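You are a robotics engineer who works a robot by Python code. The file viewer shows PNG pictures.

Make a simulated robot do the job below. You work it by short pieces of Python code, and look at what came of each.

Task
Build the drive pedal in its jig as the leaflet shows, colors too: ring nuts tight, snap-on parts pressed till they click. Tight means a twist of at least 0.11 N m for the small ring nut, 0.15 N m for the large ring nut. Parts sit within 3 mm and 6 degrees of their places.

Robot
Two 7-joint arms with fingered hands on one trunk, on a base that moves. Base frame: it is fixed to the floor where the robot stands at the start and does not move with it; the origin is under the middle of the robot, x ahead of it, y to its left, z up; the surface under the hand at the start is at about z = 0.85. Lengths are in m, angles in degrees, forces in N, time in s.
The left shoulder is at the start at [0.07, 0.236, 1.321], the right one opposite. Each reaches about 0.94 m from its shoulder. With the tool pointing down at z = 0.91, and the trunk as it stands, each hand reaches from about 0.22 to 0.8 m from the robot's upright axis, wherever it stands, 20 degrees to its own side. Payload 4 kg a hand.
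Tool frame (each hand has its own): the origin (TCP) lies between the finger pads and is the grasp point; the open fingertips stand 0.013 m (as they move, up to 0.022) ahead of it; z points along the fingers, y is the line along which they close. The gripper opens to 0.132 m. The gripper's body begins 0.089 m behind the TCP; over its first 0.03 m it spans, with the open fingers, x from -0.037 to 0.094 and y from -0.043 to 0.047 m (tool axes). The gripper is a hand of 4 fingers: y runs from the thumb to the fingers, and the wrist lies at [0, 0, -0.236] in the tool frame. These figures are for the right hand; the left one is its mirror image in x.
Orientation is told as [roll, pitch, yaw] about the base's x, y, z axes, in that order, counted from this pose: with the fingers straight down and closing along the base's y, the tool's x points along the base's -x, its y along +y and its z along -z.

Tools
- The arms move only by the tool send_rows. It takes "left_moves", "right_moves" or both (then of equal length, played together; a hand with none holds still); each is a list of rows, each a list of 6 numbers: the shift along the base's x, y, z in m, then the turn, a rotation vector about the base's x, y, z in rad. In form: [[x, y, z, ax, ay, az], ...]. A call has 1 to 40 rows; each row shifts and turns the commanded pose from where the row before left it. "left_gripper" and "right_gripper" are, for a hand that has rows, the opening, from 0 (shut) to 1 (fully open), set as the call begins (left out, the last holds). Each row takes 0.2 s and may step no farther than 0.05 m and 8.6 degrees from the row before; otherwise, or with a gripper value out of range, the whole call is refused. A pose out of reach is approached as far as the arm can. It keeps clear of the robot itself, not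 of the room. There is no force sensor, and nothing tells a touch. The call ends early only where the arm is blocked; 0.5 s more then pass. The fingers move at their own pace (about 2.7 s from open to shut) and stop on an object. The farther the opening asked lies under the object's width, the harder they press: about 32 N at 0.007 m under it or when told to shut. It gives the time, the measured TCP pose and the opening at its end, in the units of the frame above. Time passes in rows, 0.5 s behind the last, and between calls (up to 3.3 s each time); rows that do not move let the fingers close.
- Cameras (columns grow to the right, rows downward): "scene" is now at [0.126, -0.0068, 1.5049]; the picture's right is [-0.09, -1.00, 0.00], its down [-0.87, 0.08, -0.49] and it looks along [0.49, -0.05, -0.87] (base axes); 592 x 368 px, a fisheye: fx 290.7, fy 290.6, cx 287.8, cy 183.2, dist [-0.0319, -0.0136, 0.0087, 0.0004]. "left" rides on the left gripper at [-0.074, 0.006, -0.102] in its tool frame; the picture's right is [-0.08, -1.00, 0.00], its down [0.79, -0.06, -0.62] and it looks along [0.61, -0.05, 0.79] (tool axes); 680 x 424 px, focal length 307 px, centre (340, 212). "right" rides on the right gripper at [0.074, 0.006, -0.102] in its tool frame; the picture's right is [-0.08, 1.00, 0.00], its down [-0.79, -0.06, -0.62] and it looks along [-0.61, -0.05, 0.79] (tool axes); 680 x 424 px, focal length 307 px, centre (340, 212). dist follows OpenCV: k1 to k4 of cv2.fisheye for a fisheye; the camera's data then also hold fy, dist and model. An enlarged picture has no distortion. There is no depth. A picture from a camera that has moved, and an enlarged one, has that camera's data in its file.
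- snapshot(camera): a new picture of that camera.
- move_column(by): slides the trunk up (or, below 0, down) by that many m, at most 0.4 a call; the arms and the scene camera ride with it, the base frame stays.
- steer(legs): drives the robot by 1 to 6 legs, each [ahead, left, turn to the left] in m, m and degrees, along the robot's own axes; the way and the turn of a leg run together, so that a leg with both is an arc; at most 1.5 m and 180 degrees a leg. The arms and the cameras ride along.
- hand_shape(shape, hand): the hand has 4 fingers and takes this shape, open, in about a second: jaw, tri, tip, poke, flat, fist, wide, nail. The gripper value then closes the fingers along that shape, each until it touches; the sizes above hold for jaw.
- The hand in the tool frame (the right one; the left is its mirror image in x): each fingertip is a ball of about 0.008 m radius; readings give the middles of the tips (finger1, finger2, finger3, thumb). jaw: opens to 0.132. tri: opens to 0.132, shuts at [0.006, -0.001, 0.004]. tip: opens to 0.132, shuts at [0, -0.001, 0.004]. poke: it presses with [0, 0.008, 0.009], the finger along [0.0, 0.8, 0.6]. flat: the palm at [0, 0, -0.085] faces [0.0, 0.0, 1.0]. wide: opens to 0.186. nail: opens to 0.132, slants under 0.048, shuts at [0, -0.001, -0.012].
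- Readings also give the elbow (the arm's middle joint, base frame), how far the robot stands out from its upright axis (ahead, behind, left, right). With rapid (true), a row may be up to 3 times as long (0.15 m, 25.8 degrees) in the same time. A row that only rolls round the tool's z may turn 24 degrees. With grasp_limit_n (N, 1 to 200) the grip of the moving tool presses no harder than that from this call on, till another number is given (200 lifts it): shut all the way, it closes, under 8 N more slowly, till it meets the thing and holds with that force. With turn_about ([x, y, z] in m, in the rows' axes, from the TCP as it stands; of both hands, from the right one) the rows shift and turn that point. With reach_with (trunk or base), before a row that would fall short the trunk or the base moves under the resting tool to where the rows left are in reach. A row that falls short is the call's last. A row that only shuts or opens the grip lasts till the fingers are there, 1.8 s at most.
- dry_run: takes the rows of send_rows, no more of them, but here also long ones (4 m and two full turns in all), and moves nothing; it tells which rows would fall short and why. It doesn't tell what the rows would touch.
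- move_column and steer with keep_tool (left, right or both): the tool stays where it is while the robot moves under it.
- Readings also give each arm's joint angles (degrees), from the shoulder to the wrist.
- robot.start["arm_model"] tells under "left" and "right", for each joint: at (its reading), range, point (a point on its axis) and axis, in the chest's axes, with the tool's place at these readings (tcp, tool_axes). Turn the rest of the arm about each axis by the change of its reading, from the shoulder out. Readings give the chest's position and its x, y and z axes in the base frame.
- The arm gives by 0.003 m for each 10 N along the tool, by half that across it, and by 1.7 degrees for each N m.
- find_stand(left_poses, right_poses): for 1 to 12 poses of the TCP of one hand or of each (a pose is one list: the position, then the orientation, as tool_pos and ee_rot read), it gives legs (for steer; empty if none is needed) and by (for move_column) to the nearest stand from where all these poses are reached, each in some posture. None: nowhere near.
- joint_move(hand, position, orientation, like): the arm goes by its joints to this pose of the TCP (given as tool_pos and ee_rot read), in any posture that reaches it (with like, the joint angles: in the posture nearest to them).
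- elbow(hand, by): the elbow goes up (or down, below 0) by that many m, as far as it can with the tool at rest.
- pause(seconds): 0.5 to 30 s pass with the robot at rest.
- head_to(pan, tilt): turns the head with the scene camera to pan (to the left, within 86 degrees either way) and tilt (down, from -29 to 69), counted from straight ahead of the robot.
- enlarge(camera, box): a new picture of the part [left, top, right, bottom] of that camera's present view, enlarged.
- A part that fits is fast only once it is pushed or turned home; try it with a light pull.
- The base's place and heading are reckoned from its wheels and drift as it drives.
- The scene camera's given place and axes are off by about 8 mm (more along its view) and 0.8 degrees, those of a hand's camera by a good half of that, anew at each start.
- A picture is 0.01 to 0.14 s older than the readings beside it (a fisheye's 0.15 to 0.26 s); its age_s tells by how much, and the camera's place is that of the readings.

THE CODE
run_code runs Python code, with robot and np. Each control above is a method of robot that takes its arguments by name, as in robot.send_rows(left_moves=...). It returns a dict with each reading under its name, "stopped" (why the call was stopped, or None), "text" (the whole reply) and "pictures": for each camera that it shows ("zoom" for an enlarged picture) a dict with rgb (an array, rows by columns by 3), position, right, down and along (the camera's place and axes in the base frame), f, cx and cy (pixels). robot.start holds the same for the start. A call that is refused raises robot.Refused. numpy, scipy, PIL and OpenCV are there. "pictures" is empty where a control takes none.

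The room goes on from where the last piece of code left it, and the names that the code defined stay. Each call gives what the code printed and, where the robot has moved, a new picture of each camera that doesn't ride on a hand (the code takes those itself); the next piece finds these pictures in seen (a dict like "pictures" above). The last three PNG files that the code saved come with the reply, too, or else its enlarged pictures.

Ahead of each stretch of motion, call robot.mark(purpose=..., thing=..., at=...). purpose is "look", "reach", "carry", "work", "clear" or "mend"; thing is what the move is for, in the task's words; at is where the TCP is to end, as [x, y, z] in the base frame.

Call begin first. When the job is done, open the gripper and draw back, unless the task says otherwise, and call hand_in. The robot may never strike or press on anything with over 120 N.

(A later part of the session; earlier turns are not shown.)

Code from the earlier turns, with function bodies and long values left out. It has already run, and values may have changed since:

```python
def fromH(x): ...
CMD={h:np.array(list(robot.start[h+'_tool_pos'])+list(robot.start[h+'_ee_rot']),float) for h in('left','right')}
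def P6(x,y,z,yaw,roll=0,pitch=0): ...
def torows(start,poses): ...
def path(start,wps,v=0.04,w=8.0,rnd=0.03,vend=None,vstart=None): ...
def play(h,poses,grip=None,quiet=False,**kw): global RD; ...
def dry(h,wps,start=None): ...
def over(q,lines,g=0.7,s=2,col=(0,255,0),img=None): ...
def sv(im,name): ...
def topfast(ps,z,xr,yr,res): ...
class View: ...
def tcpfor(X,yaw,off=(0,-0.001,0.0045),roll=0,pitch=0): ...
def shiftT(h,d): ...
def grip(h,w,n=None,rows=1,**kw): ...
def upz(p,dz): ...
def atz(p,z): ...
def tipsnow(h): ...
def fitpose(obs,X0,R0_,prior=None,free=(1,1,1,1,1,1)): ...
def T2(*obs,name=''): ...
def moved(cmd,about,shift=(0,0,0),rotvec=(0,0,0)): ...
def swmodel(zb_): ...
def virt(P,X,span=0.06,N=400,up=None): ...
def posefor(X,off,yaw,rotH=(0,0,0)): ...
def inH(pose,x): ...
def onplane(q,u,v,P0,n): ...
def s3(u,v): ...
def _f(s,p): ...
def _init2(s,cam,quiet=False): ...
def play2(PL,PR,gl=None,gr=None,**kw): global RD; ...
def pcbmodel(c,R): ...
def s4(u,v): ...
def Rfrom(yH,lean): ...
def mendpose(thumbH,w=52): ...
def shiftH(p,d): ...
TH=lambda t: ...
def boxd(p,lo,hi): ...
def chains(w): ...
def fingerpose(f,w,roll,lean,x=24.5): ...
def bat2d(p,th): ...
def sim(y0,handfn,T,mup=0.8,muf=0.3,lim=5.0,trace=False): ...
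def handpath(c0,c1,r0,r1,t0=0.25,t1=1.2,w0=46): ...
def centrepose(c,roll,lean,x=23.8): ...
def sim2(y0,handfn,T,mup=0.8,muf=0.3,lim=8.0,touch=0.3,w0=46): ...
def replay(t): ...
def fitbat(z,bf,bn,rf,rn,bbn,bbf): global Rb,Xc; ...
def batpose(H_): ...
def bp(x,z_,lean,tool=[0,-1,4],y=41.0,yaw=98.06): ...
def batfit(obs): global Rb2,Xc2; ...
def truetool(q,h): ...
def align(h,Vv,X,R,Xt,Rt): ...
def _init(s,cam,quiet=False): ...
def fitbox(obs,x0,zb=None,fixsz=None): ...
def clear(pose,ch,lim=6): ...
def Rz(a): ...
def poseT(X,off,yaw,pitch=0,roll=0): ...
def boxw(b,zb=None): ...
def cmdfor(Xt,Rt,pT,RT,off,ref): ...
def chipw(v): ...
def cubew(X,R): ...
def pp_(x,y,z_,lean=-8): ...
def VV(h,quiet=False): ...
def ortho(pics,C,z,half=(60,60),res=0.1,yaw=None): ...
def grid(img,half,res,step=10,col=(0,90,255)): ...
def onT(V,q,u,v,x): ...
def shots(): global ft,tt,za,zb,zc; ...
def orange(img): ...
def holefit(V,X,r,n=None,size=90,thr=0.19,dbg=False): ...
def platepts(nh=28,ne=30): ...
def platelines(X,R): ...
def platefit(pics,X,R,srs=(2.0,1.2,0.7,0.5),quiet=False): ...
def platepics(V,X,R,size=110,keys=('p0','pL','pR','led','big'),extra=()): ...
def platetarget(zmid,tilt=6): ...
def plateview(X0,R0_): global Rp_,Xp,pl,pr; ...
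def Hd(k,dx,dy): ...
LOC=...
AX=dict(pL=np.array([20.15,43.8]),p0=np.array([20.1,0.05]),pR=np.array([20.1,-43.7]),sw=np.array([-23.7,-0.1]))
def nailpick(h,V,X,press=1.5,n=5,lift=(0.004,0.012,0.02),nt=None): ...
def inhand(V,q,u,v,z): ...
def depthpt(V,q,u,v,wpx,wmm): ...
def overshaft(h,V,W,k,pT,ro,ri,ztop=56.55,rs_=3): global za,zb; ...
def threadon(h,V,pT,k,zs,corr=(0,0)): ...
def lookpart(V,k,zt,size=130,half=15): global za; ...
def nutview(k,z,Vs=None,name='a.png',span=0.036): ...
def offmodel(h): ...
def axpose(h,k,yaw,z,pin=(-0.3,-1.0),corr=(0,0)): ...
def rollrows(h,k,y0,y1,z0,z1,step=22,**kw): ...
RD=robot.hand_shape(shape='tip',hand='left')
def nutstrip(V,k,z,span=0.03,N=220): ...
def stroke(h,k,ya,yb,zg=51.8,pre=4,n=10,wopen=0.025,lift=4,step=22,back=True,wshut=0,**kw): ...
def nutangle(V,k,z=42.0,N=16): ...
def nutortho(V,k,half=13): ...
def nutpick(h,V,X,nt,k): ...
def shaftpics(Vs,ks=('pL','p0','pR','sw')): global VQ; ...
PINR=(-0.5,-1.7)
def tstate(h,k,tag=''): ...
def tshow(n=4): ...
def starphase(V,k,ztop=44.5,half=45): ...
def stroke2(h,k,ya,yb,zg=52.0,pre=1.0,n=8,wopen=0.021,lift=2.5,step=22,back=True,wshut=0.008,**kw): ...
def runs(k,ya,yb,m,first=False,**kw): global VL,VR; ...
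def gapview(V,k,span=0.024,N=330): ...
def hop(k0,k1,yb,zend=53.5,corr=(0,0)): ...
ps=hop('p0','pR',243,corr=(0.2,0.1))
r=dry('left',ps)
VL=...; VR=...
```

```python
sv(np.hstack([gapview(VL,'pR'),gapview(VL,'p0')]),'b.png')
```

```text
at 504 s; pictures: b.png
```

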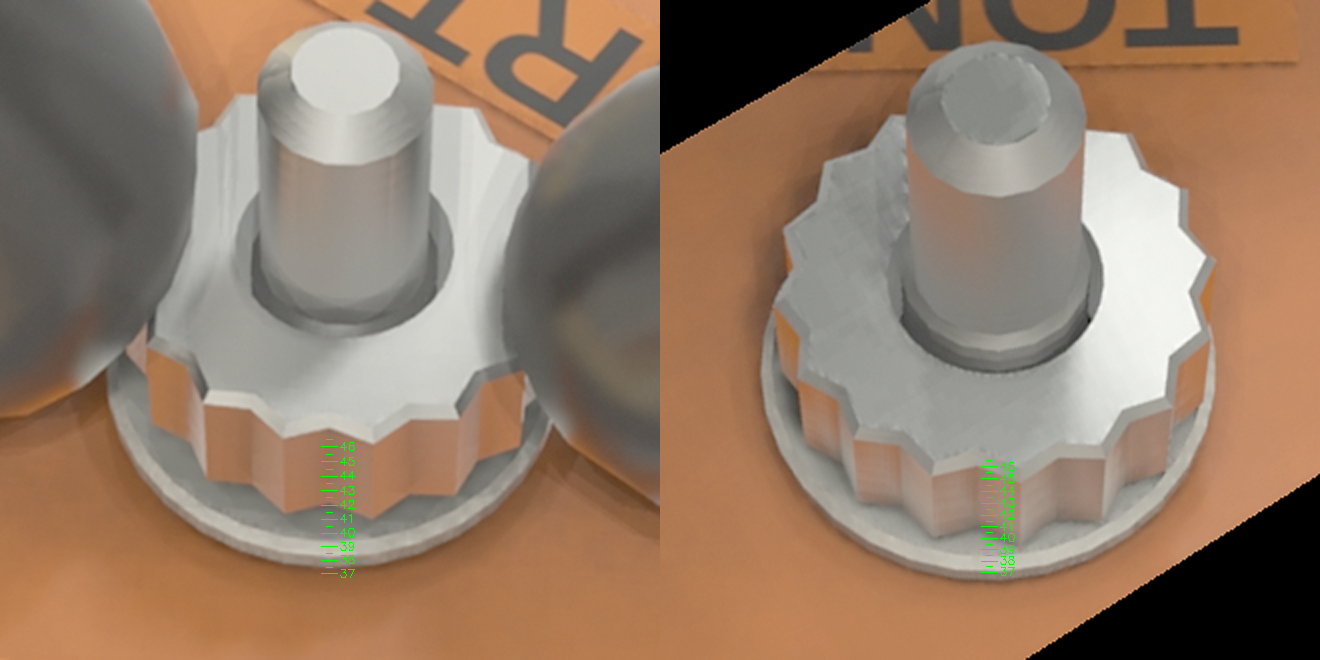

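```python
runs('pR',243,36,4,corr=(0.7,-0.4),pre=1.2,wshut=0.009,n=5,step=23.5)
sv(gapview(VL,'pR'),'c.png')
```

```text
left t=509.4 [ 0.4484 -0.0744  0.9229] [ 0.   0.1 35.1] off mm [-2.6  1.5  1.9] deg [ 0.   0.1 -0.9] w 0.0095 stop None
   tips [[0.0003, 0.0087, 0.004], [-0.0002, -0.0117, 0.0024]]
view left n=282 med 0.05 | true-cmd mm [-3.08 -0.03  2.11] deg [ 0.03  0.24 -0.73]
axis in tool [-0.2409 -1.5767  5.1084]
left t=515.4 [ 0.4473 -0.076   0.9221] [ 0.2 -0.1 35.1] off mm [-3.7 -0.1  1.1] deg [ 0.2 -0.1 -0.9] w 0.0117 stop None
   tips [[0.0007, 0.0112, 0.0041], [-0.0006, -0.0135, 0.0019]]
view left n=285 med 0.05 | true-cmd mm [-3.25 -0.92  1.7 ] deg [ 0.19  0.05 -0.55]
axis in tool [-0.8717 -0.9593  4.6966]
left t=521.3 [ 0.4474 -0.077   0.9217] [ 0.1 -0.2 35.3] off mm [-3.6 -1.1  0.7] deg [ 0.1 -0.2 -0.7] w 0.0119 stop None
   tips [[-0.0001, 0.0134, 0.0052], [0.0004, -0.0144, 0.0027]]
view left n=260 med 0.06 | true-cmd mm [-3.3  -0.74  2.15] deg [ 0.21 -0.09 -0.39]
axis in tool [-0.7947 -1.137   5.1489]
left t=527.2 [ 0.4485 -0.0761  0.9231] [-0.1 -0.3 35.6] off mm [-2.5 -0.2  2.1] deg [-0.1 -0.3 -0.4] w 0.0115 stop None
   tips [[0.0, 0.0108, 0.0041], [0.0008, -0.0137, 0.0035]]
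view left n=286 med 0.05 | true-cmd mm [-3.   -0.43  2.74] deg [ 0.02 -0.22 -0.07]
axis in tool [-0.3469 -1.2017  5.7442]
at 527 s; pictures: scene, a.png, c.png
```

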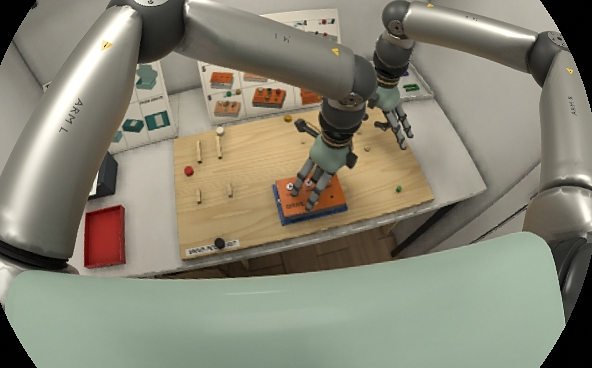

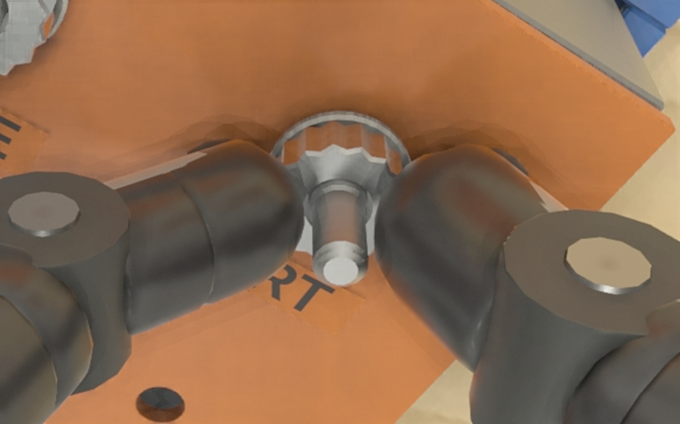

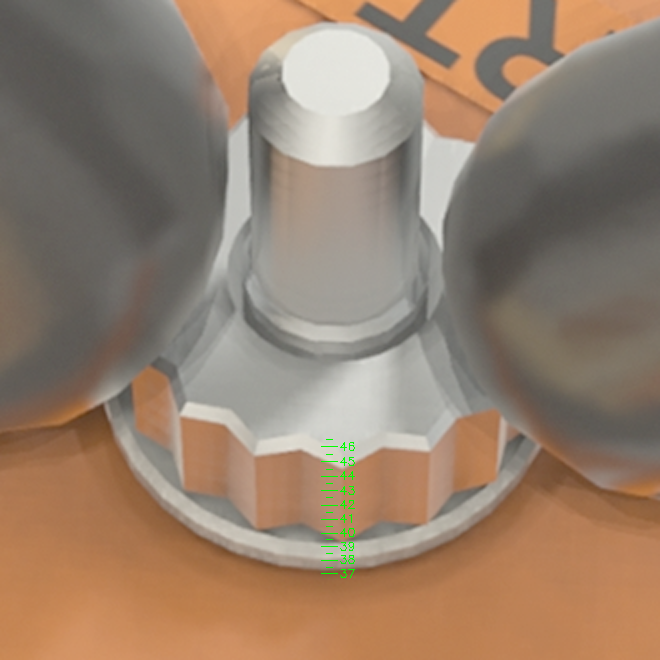

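```python
runs('pR',243,36,1,corr=(0.7,-0.4),pre=1.5,wshut=0.009,n=6,step=23.5)
sv(gapview(VL,'pR'),'c.png')
```

```text
left t=533.0 [ 0.4464 -0.0754  0.9234] [ 0.2  0.  35.8] off mm [-4.6  0.5  2.7] deg [ 0.2  0.  -0.2] w 0.0124 stop None
   tips [[-0.0001, 0.0092, 0.0028], [-0.0001, -0.0134, 0.0019]]
view left n=282 med 0.05 | true-cmd mm [-4.06 -0.45  3.67] deg [0.23 0.19 0.02]
axis in tool [-1.2538 -1.8362  6.3614]
at 533 s; pictures: scene, a.png, c.png
```

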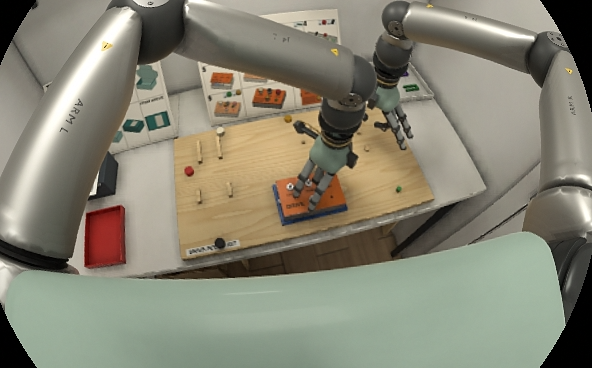

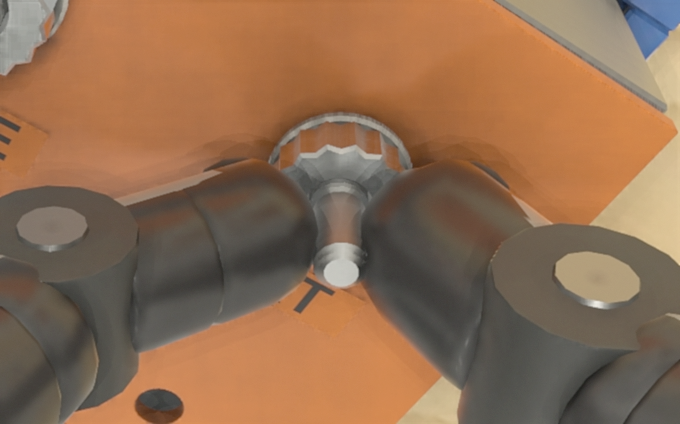

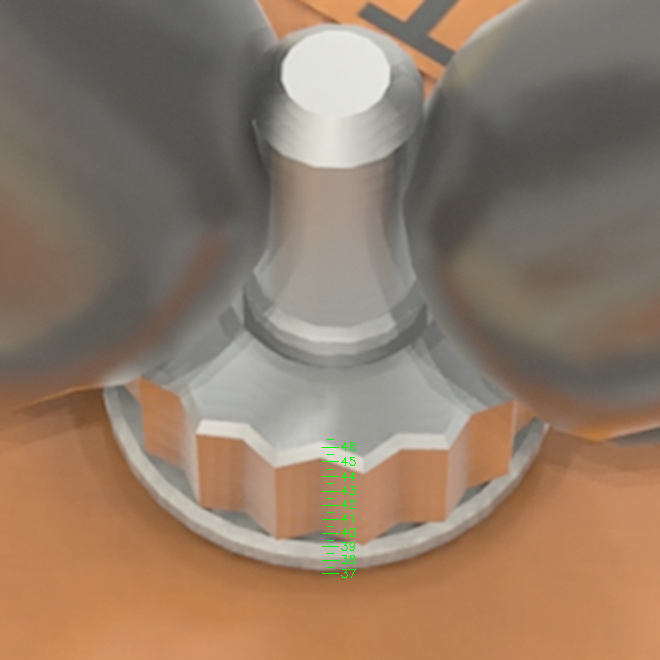

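```python
hovK=P6(*(LOC['kR']+[0.002,0.003,0.046]),62)
c0=CMD['left'].copy()
wl=[upz(c0,0.032),P6(*fromH([100,170,85]),52),hovK]; dry('left',wl)
for k,ys in (('pR',(269,213)),('p0',(257,231)),('pL',(269,231))):
    r=robot.find_stand(right_poses=[[float(x) for x in np.r_[axpose('right',k,y,38.7,pin=PINR)[:3],0,0,(y+180)%360-180]] for y in ys]); print(k,r['text'][:300])
print(RD['right_joint angles'], [ (j.get('range')) for j in robot.start['arm_model']['right']['joints']] if 'joints' in robot.start['arm_model']['right'] else robot.start['arm_model']['right'].keys())
print([l for l in RD['text'].split('\n') if 'allow' in l])
```

```text
every row is in reach
left fingertips at the last pose, as now bent (base frame): [[0.465, 0.325, 0.912], [0.515, 0.272, 0.913], [0.443, 0.285, 0.912], [0.535, 0.262, 0.914]]
pR legs: [[-0.15, 0.0, 0.0]]
by: 0.0
p0 legs: [[0.0, -0.075, 0.0]]
by: 0.1
pL legs: [[0.0, -0.075, 0.0]]
by: 0.1
[103.4, 38.4, -119.3, 92.1, -68.7, 9.5, -85.4] dict_keys(['at', 'range', 'point', 'axis', 'slides', 'tcp', 'tool_axes'])
["left joints allow a turn about the tool's z of: [90.0, -230.0]"]
at 533 s; pictures: scene
```

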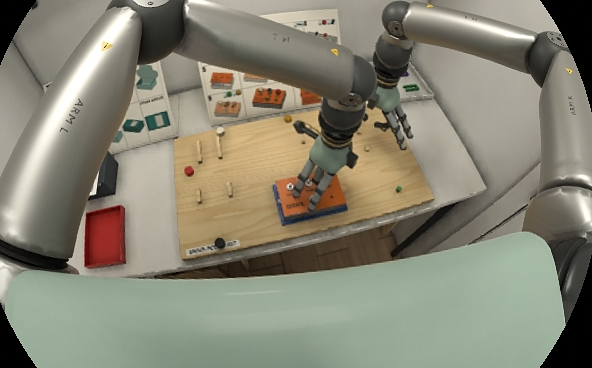

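```python
robot.mark(purpose='clear',thing='small ring nut',at=[float(x) for x in upz(c0,0.032)[:3]])
ps=path(c0,wl,v=0.045,rnd=0.02,vstart=0.007,vend=0.01)
play('left',[upz(c0,0.001),upz(c0,0.002)]+ps[:3],grip=0.024,quiet=True)
robot.mark(purpose='reach',thing='red knob',at=[float(x) for x in LOC['kR']+[0,0,0.016]])
play('left',ps[3:],grip=0.036)
VL=VV('left'); lookpart(VL,'kR',18,size=120,half=18)
VR=VV('right'); sv(np.hstack([gapview(VR,k,N=220) for k in('pL','p0','pR')]),'c.png')
```

```text
left t=536.9 [0.5228 0.2693 0.9147] [ 0.3 -0.2 61.6] off mm [-4.   2.1 -1.5] deg [ 0.3 -0.2 -0.4] w 0.036 stop None
view left n=380 med 0.13 | true-cmd mm [-3.71 -1.39 -0.89] deg [-0.03  0.13 -0.39]
part in tool [ 0.5026 -2.2481 45.1156]
view right n=922 med 0.09 | true-cmd mm [-0.74  1.86 -0.8 ] deg [ 0.1  -0.08  0.25]
at 537 s; pictures: scene, a.png, b.png, c.png
```

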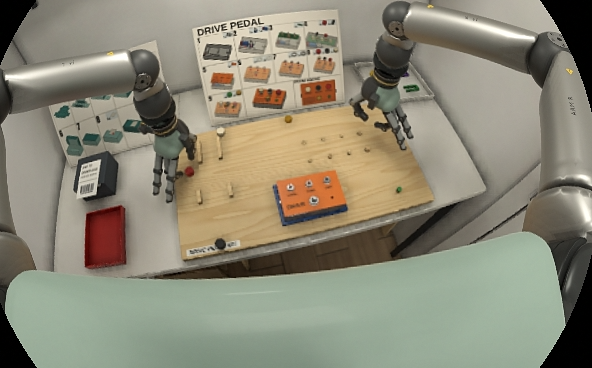

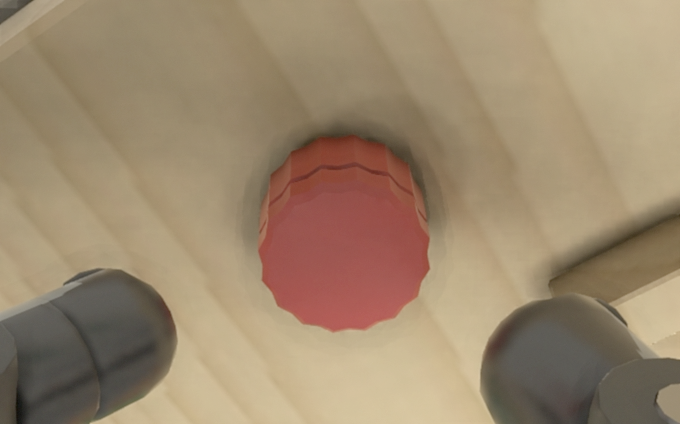

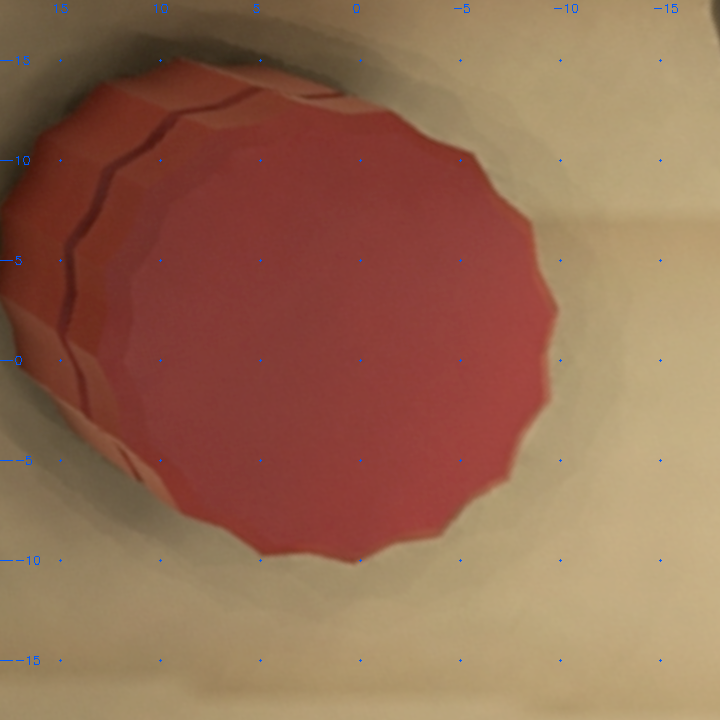

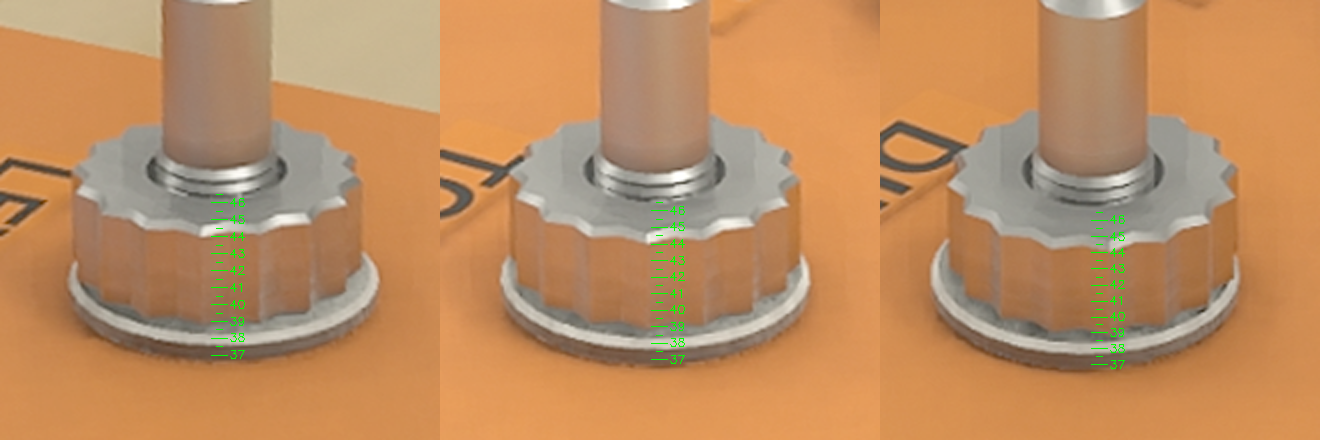

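```python
def maxyaw(h,k,y0=230,y1=280):
    lo=y0
    for y in np.arange(y0,y1,2):
        ps=[axpose(h,k,y_,70,pin=PINR) for y_ in np.linspace(CMD[h][5],y,4)[1:]]+[axpose(h,k,y,38.7,pin=PINR)]
        r=robot.dry_run(**{h+'_moves':torows(CMD[h],ps)})
        if 'every row is in reach' not in r['text']: print(k,y,r['text'][:200]); break
        lo=y
    return lo
for k in('pR','p0','pL'): print(k,maxyaw('right',k,246))
print(robot.start['arm_model']['right']['range'])
```

```text
pR 268 right hand would fall short: row 4 (row 4: joint 3, 7 at its end (1 is at the shoulder); short by 0.022 m and 1.0 degrees; another posture of the arm reaches the last pose; with reach_with the robot l
pR 266
p0 274 right hand would fall short: row 4 (row 4: joint 3, 7 at its end (1 is at the shoulder); short by 0.011 m and 0.0 degrees; another posture of the arm reaches the last pose; with reach_with the robot l
p0 272
pL 278
[[-66.0, 170.0], [-23.0, 147.0], [-147.0, 147.0], [2.0, 144.0], [-84.0, 84.0], [-115.0, 115.0], [-172.0, 172.0]]
at 537 s; pictures: scene
```

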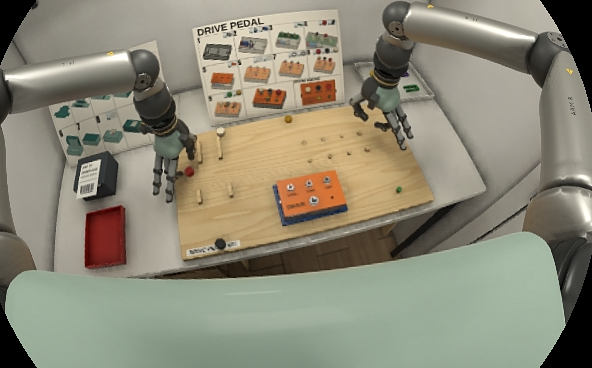

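```python
PINS=(0.0,-1.3)
tg=axpose('right','pR',257,47,pin=PINS)
robot.mark(purpose='reach',thing='small ring nut',at=[float(x) for x in axpose('right','pR',257,38.7,pin=PINS)[:3]])
w1=upz(tg,0.028); w1[5]=246
ps=path(CMD['right'],[w1,tg],v=0.035,w=18,rnd=0.015,vend=0.006)
print(len(ps)); r=dry('right',ps)
if 'every row is in reach' in r['text']:
    play('right',ps,grip=0.0155,rapid=True)
    TS=[]; V=tstate('right','pR','hover'); tshow(1); print(RD['right_fingertips'])
```

```text
9
every row is in reach
right fingertips at the last pose, as now bent (base frame): [[0.554, -0.077, 0.929], [0.466, -0.081, 0.928], [0.543, -0.122, 0.929], [0.43, -0.072, 0.929]]
right t=539.7 [ 0.4477 -0.0767  0.9179] [  -0.2    0.1 -103.3] off mm [-1.8 -0.2  0.7] deg [-0.2  0.1 -0.3] w 0.0147 stop None
hover cmd yaw 257.0 true-cmd [-0.6 -0.9  0.6] [-0.22  0.1  -0.16] read yaw err -0.3 j7 -171.4 phase 21.3 axis in tool [0.3 0.1 2.8] [[-0.0003, 0.0149, -0.0113], [0.0006, -0.017, -0.0124]]
[[0.023, 0.1017, -0.0116], [-0.0003, 0.0149, -0.0113], [-0.0222, 0.102, -0.0112], [0.0006, -0.017, -0.0124]]
at 540 s; pictures: scene, a.png, b.png
```

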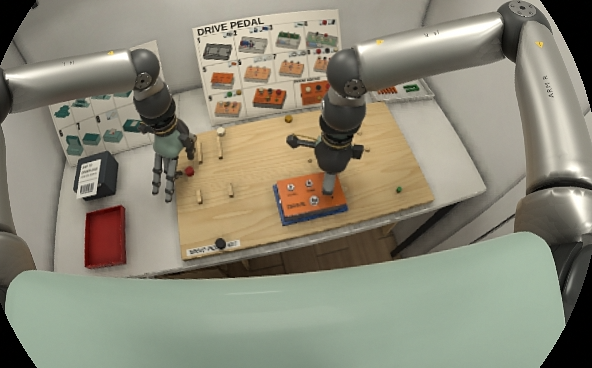

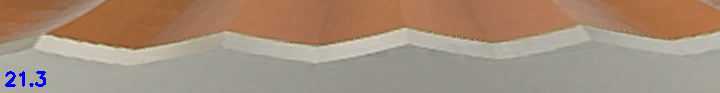

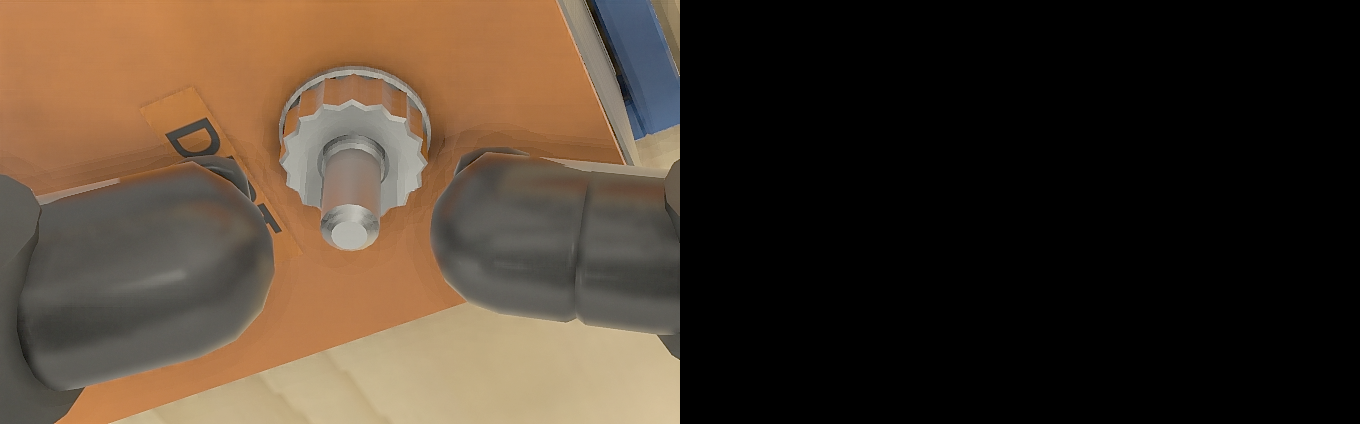

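```python
CR={'pR':(1.3,-0.2)}
def np_(k,y,z=38.7): return axpose('right',k,y,z,pin=PINS,corr=CR[k])
play('right',[np_('pR',256,43),np_('pR',256,39.5),np_('pR',256)],quiet=True)
robot.mark(purpose='work',thing='small ring nut',at=[float(x) for x in np_('pR',212)[:3]])
grip('right',0,200)
V=tstate('right','pR','grip')
play('right',[np_('pR',y) for y in(249,241)])
V=tstate('right','pR','241'); tshow(2)
```

```text
right t=541.7 [ 0.4493 -0.0762  0.9093] [  -0.2    0.  -104. ] off mm [-1.5  0.4  0.4] deg [-0.2  0.   0. ] w 0.009 stop None
  tips [0.0001, 0.0127, -0.0108] [-0.0006, -0.0157, -0.0114]
grip cmd yaw 256.0 true-cmd [-0.6 -1.1  0.5] [-0.32  0.08  0.03] read yaw err 0.0 j7 -171.3 phase 17.1 axis in tool [ 0.3 -1.3 -5.7] [[0.0001, 0.0127, -0.0108], [-0.0006, -0.0157, -0.0114]]
right t=542.7 [ 0.4494 -0.0767  0.9096] [  -0.1    0.  -119.2] off mm [-1.4  0.2  0.7] deg [-0.1  0.  -0.2] w 0.0089 stop None
241 cmd yaw 241.0 true-cmd [-0.6 -1.2  0.7] [-0.08 -0.04 -0.04] read yaw err -0.2 j7 -156.0 phase 15.4 axis in tool [ 0.3 -1.5 -5.5] [[0.0001, 0.0127, -0.0108], [-0.0006, -0.0157, -0.0114]]
at 543 s; pictures: scene, a.png, b.png
```

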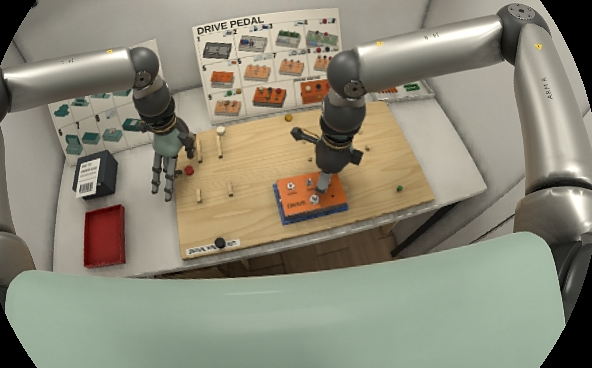

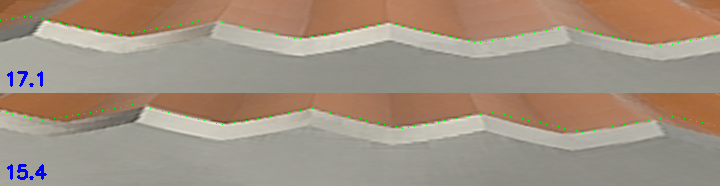

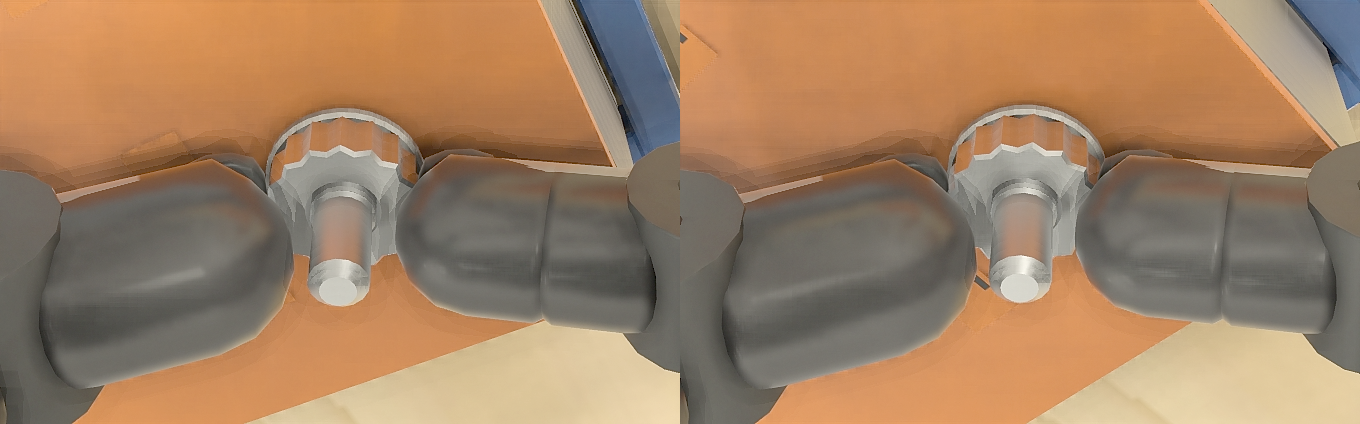

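```python
play('right',[np_('pR',y) for y in(234,227)])
V=tstate('right','pR','227'); tshow(2); print(RD['right_fingertips'])
```

```text
right t=543.6 [ 0.4486 -0.0786  0.9087] [  -0.3   -0.1 -132.8] off mm [-2.  -1.3 -0.2] deg [-0.3 -0.1  0.2] w 0.0082 stop None
227 cmd yaw 227.0 true-cmd [-0.9 -0.9  0.8] [-0.22 -0.12  0.23] read yaw err 0.2 j7 -143.0 phase 2.5 axis in tool [ 0.3 -1.3 -5.4] [[0.0001, 0.0127, -0.0108], [-0.0006, -0.0157, -0.0114]]
[[0.0227, 0.0926, -0.0043], [0.0001, 0.0127, -0.0108], [-0.0231, 0.0897, -0.0027], [-0.0006, -0.0157, -0.0114]]
at 544 s; pictures: scene, a.png, b.png
```

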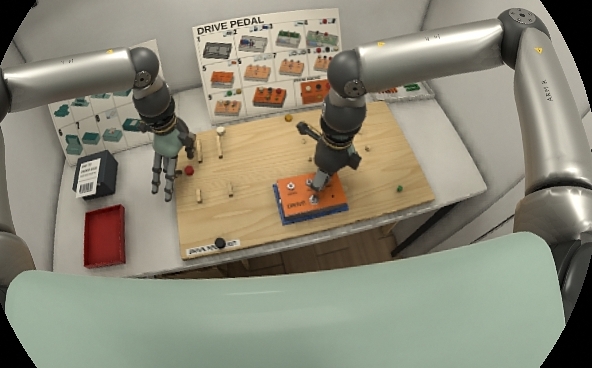

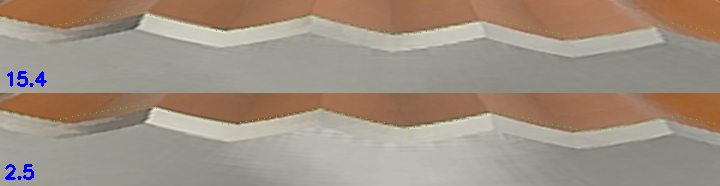

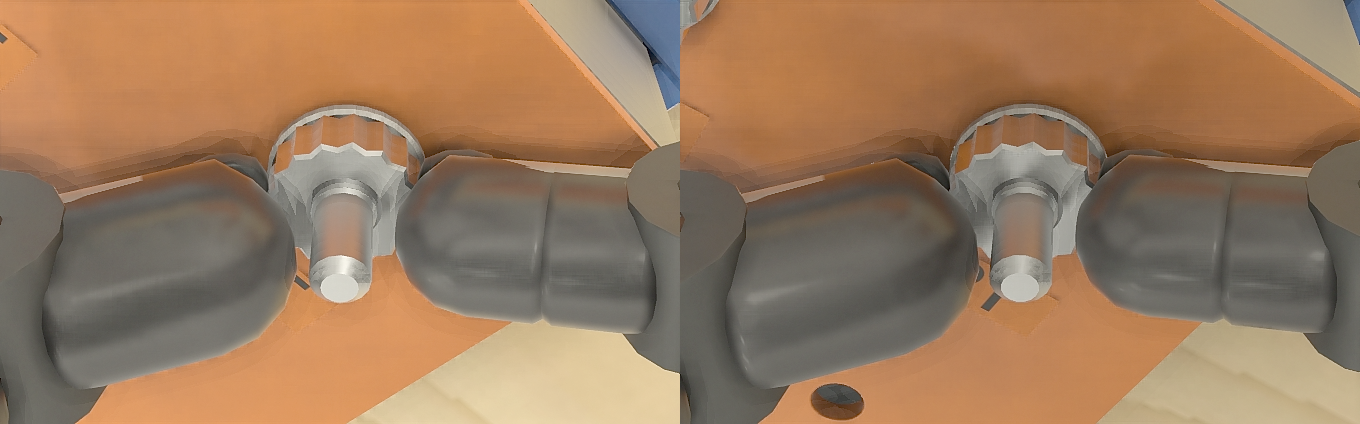

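```python
play('right',[np_('pR',y) for y in(220,212)])
V=tstate('right','pR','212'); tshow(2); print(RD['right_fingertips'])
```

```text
right t=544.6 [ 0.4487 -0.0791  0.9088] [  -0.1    0.  -148.2] off mm [-1.7 -1.5 -0.1] deg [-0.1  0.  -0.2] w 0.0079 stop None
212 cmd yaw 212.0 true-cmd [-0.6 -1.   0.8] [-0.11 -0.01  0.05] read yaw err -0.2 j7 -128.3 phase 9.4 axis in tool [ 0.2 -1.7 -5.4] [[0.0001, 0.0127, -0.0108], [-0.0006, -0.0157, -0.0114]]
[[0.0227, 0.0844, 0.0003], [0.0001, 0.0127, -0.0108], [-0.0233, 0.0854, 0.0003], [-0.0006, -0.0157, -0.0114]]
at 545 s; pictures: scene, a.png, b.png
```

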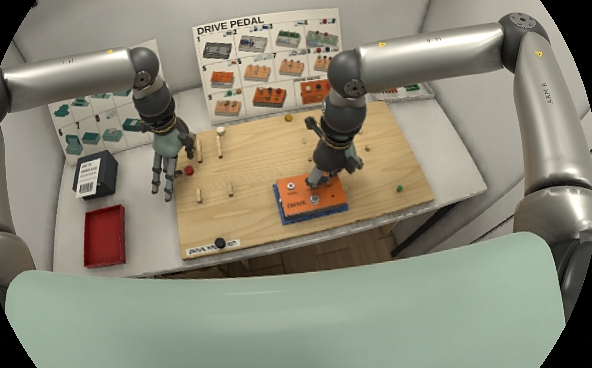

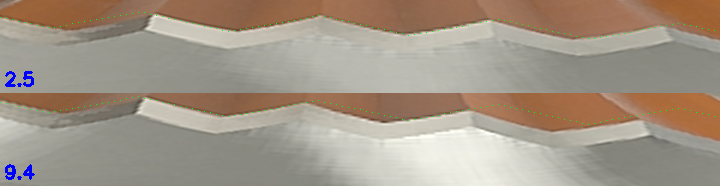

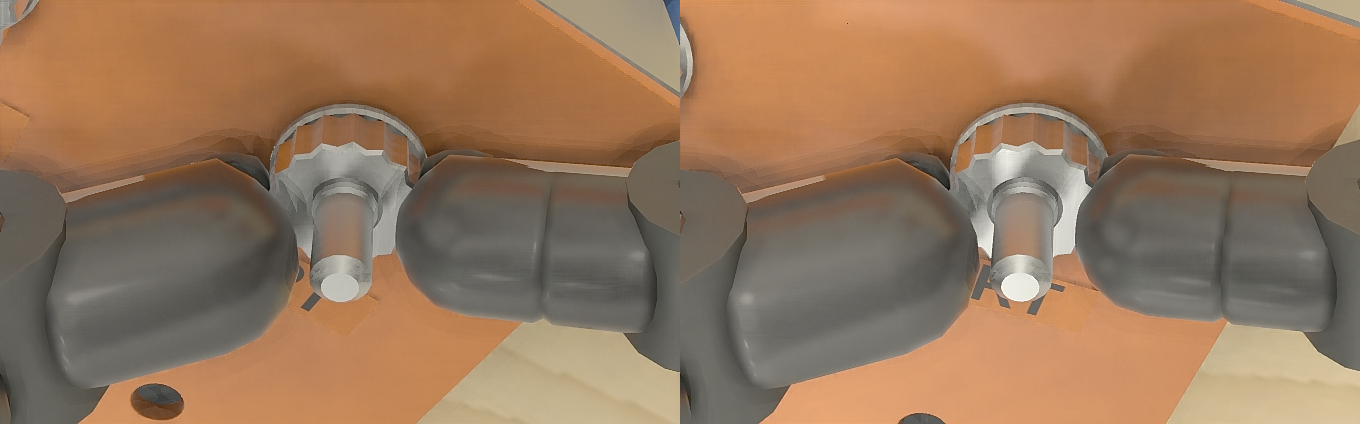

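```python
def regrip(k,ya,wait=2.0,wo=0.0135):
    y0=CMD['right'][5]; n=max(2,int(np.ceil((ya-y0)/16)))
    ps=[np_(k,y0,39.0),np_(k,y0,39.3)]+[np_(k,y,39.4) for y in np.linspace(y0,ya,n+1)[1:]]; ps[-1]=np_(k,ya,39.0); ps.append(np_(k,ya))
    play('right',ps,grip=wo,rapid=True,quiet=True); print(' open w',RD['right_grip_width'])
    play('right',[np_(k,ya)]*int(wait/0.2),grip=0,grasp_limit_n=200,quiet=True); print(' shut t',RD['time'],'w',RD['right_grip_width'],RD['right_fingertips'])
def turn(k,y1,tag=None):
    y0=CMD['right'][5]; n=max(2,int(np.ceil((y0-y1)/8)))
    play('right',[np_(k,y) for y in np.linspace(y0,y1,n+1)[1:]],quiet=True)
    if RD['stopped']: print(RD['stopped'])
    V=tstate('right',k,tag or 'w %.4f'%RD['right_grip_width']); return V
regrip('pR',256); V=tstate('right','pR','grip')
V=turn('pR',242); tshow(2)
```

```text
open w 0.0133
 shut t 549.2 w 0.0088 [[0.023, 0.0949, -0.0061], [-0.0002, 0.0103, -0.0104], [-0.0234, 0.097, -0.0079], [0.0004, -0.0161, -0.0122]]
grip cmd yaw 256.0 true-cmd [ 0.3 -1.3  0.2] [ 0.03 -0.11 -0.05] read yaw err -0.1 j7 -170.7 phase 10.2 axis in tool [ 0.2 -2.2 -6. ] [[-0.0002, 0.0103, -0.0104], [0.0004, -0.0161, -0.0122]]
w 0.0087 cmd yaw 242.0 true-cmd [ 0.2 -1.   0.6] [-0.14 -0.2   0.08] read yaw err 0.1 j7 -157.5 phase 9.5 axis in tool [-0.2 -2.2 -5.5] [[-0.0002, 0.0103, -0.0104], [0.0004, -0.0161, -0.0122]]
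at 550 s; pictures: scene, a.png, b.png
```

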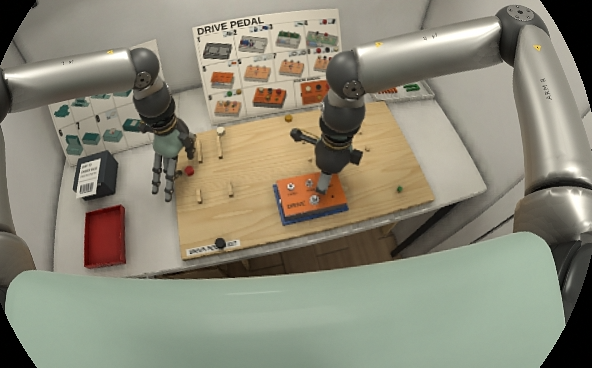

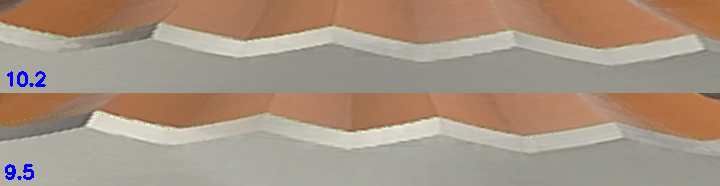

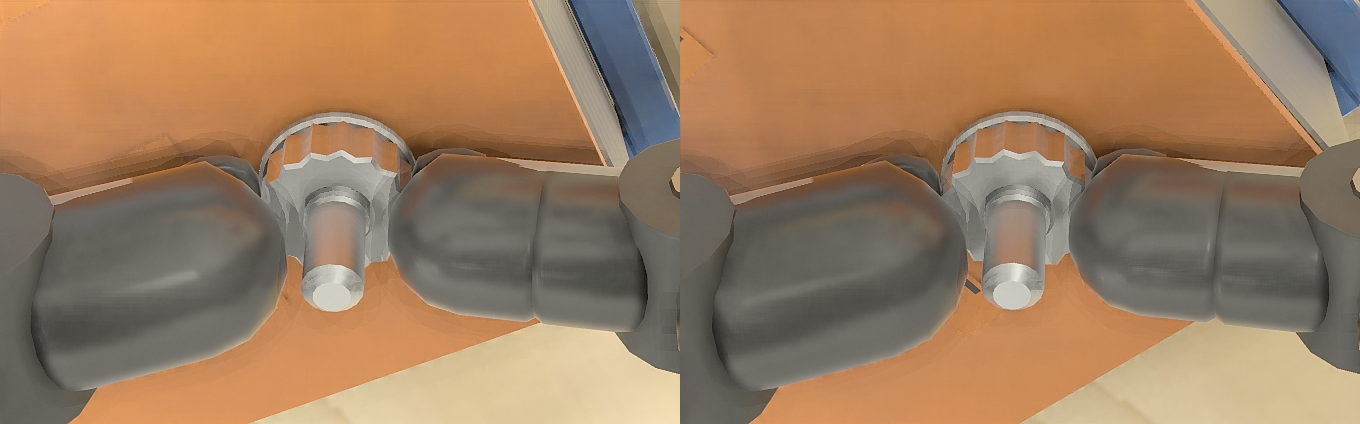

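```python
V=turn('pR',228); print(RD['right_fingertips'][0::2]); V=turn('pR',212); print(RD['right_fingertips'][0::2]); tshow(2)
```

```text
w 0.0080 cmd yaw 228.0 true-cmd [-0.4 -1.5  0.8] [-0.05 -0.31  0.14] read yaw err -0.1 j7 -143.9 phase 5.6 axis in tool [ 0.3 -2.  -5.4] [[-0.0002, 0.0103, -0.0104], [0.0004, -0.0161, -0.0122]]
[[0.0237, 0.0933, -0.0035], [-0.0232, 0.091, -0.0028]]
w 0.0072 cmd yaw 212.0 true-cmd [-0.6 -1.4  0.7] [-0.01 -0.22  0.24] read yaw err 0.1 j7 -128.2 phase 12.2 axis in tool [ 0.4 -2.  -5.4] [[-0.0002, 0.0103, -0.0104], [-0.0001, -0.0155, -0.0116]]
[[0.0226, 0.0863, -0.0001], [-0.0228, 0.0864, -0.0001]]
at 552 s; pictures: scene, a.png, b.png
```

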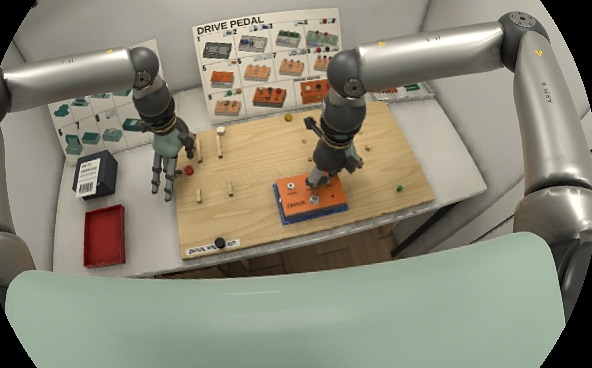

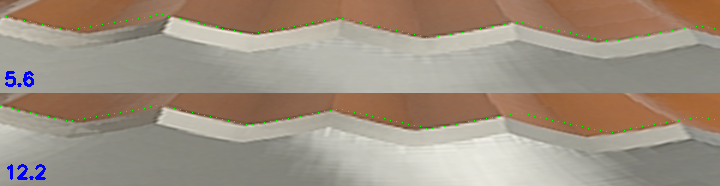

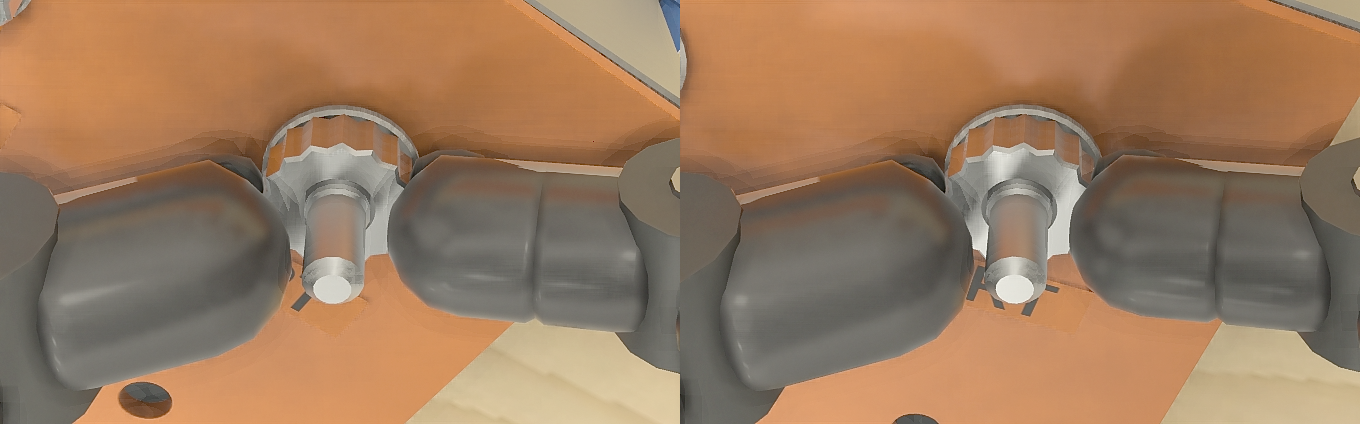

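```python
def regrip(k,ya,wo=0.0135,zc=39.9,zs=(39.9,39.9,39.9,39.6,39.2,38.9,38.7,38.7)):
    y0=CMD['right'][5]; n=max(2,int(np.ceil((ya-y0)/16)))
    ps=[np_(k,y0,39.2),np_(k,y0,zc)]+[np_(k,y,zc) for y in np.linspace(y0,ya,n+1)[1:]]
    play('right',ps,grip=wo,rapid=True,quiet=True); print(' open w',RD['right_grip_width'])
    play('right',[np_(k,ya,z) for z in zs],grip=0,grasp_limit_n=200,quiet=True); print(' shut t',RD['time'],'w',RD['right_grip_width'],RD['right_fingertips'])
CR['pR']=(0.9,-0.1)
regrip('pR',259); V=tstate('right','pR','grip')
V=turn('pR',245); print(RD['right_fingertips'][0::2]); tshow(2)
```

```text
open w 0.0135
 shut t 556.9 w 0.0058 [[0.0227, 0.0774, 0.0038], [0.0003, 0.0126, -0.0109], [-0.023, 0.0869, 0.0], [0.0003, -0.0151, -0.0119]]
grip cmd yaw 259.0 true-cmd [-0.3 -1.6  1.4] [-0.29 -0.03  0.09] read yaw err 0.3 j7 -172.5 phase 12.8 axis in tool [ 0.7 -1.2 -4.7] [[0.0003, 0.0126, -0.0109], [0.0003, -0.0151, -0.0119]]
w 0.0057 cmd yaw 245.0 true-cmd [-0.5 -1.4  1.5] [-0.13 -0.01  0.39] read yaw err 0.2 j7 -159.2 phase 21.9 axis in tool [ 0.6 -1.3 -4.6] [[0.0003, 0.0126, -0.0109], [0.0003, -0.0151, -0.0119]]
[[0.0227, 0.0774, 0.0038], [-0.0235, 0.0785, 0.0029]]
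at 558 s; pictures: scene, a.png, b.png
```

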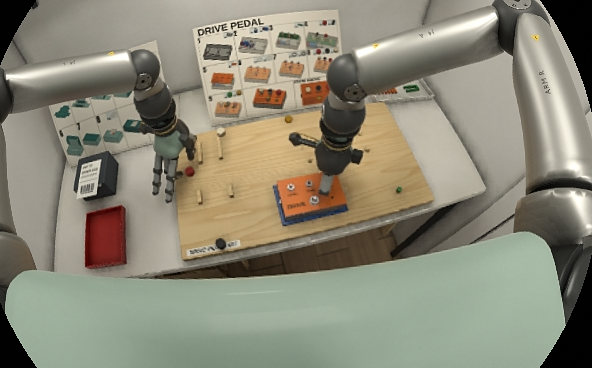

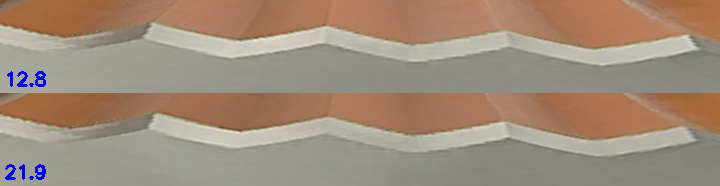

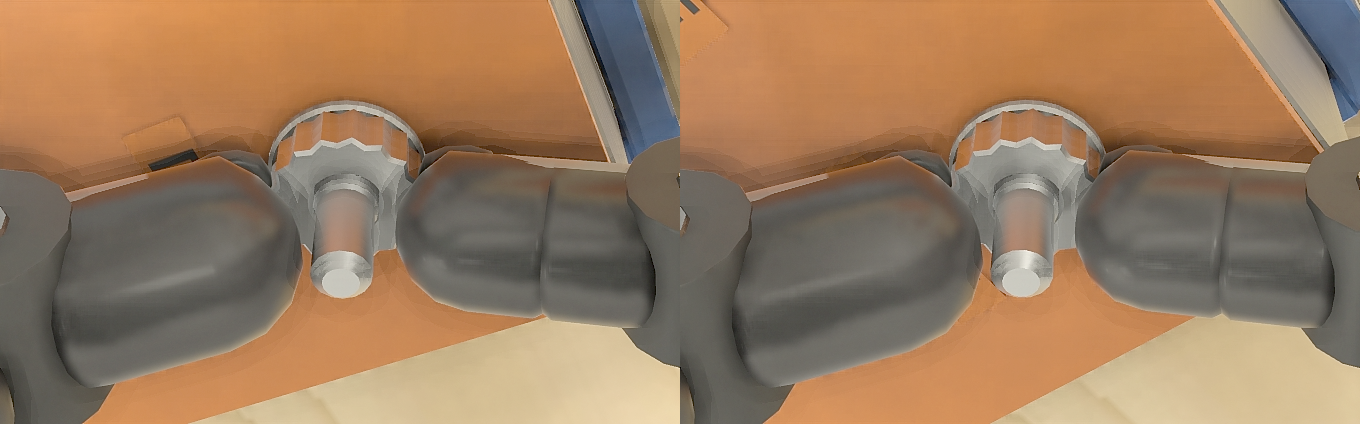

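```python
V=turn('pR',229); V=turn('pR',212); tshow(2)
```

```text
w 0.0057 cmd yaw 229.0 true-cmd [-0.6 -1.1  1.4] [-0.31 -0.11  0.71] read yaw err 0.5 j7 -144.2 phase 6.7 axis in tool [ 0.5 -1.3 -4.7] [[0.0003, 0.0126, -0.0109], [0.0003, -0.0151, -0.0119]]
w 0.0055 cmd yaw 212.0 true-cmd [-0.7 -0.9  1.3] [-0.15  0.01  1.13] read yaw err 0.6 j7 -128.3 phase 13.3 axis in tool [ 0.5 -1.4 -4.8] [[0.0003, 0.0126, -0.0109], [0.0003, -0.0151, -0.0119]]
at 559 s; pictures: scene, a.png, b.png
```

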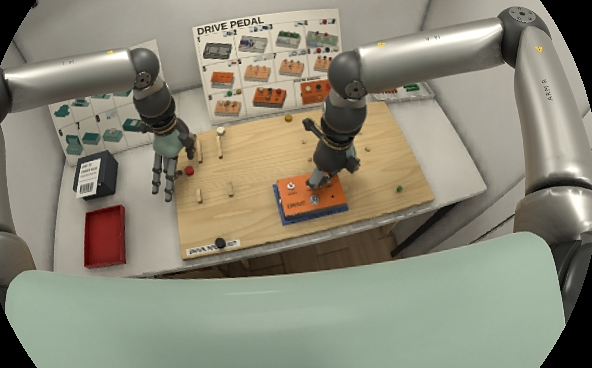

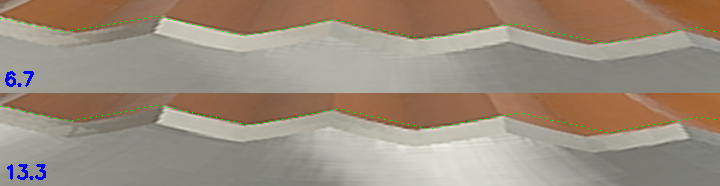

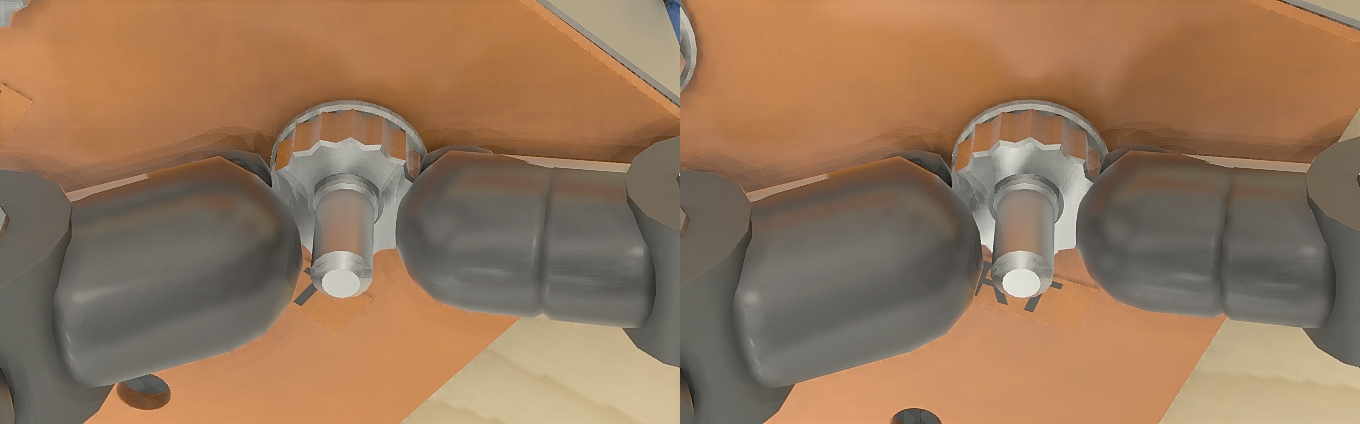

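```python
robot.mark(purpose='clear',thing='small ring nut',at=[float(x) for x in np_('pR',212,62)[:3]])
play('right',[np_('pR',212,z) for z in(38.9,39.5,42)],grip=0.0145)
V=tstate('right','pR','open'); tshow(2)
```

```text
right t=561.2 [ 0.4498 -0.0795  0.9125] [  -0.1    0.1 -147.8] off mm [-0.2 -1.9  0.3] deg [-0.1  0.1  0.2] w 0.0153 stop None
open cmd yaw 212.0 true-cmd [-0.6 -1.  -0.1] [-0.11  0.04  0.19] read yaw err 0.2 j7 -127.7 phase 14.1 axis in tool [ 0.5 -1.5 -3. ] [[-0.001, 0.0162, -0.0112], [-0.0003, -0.0174, -0.0114]]
at 561 s; pictures: scene, a.png, b.png
```

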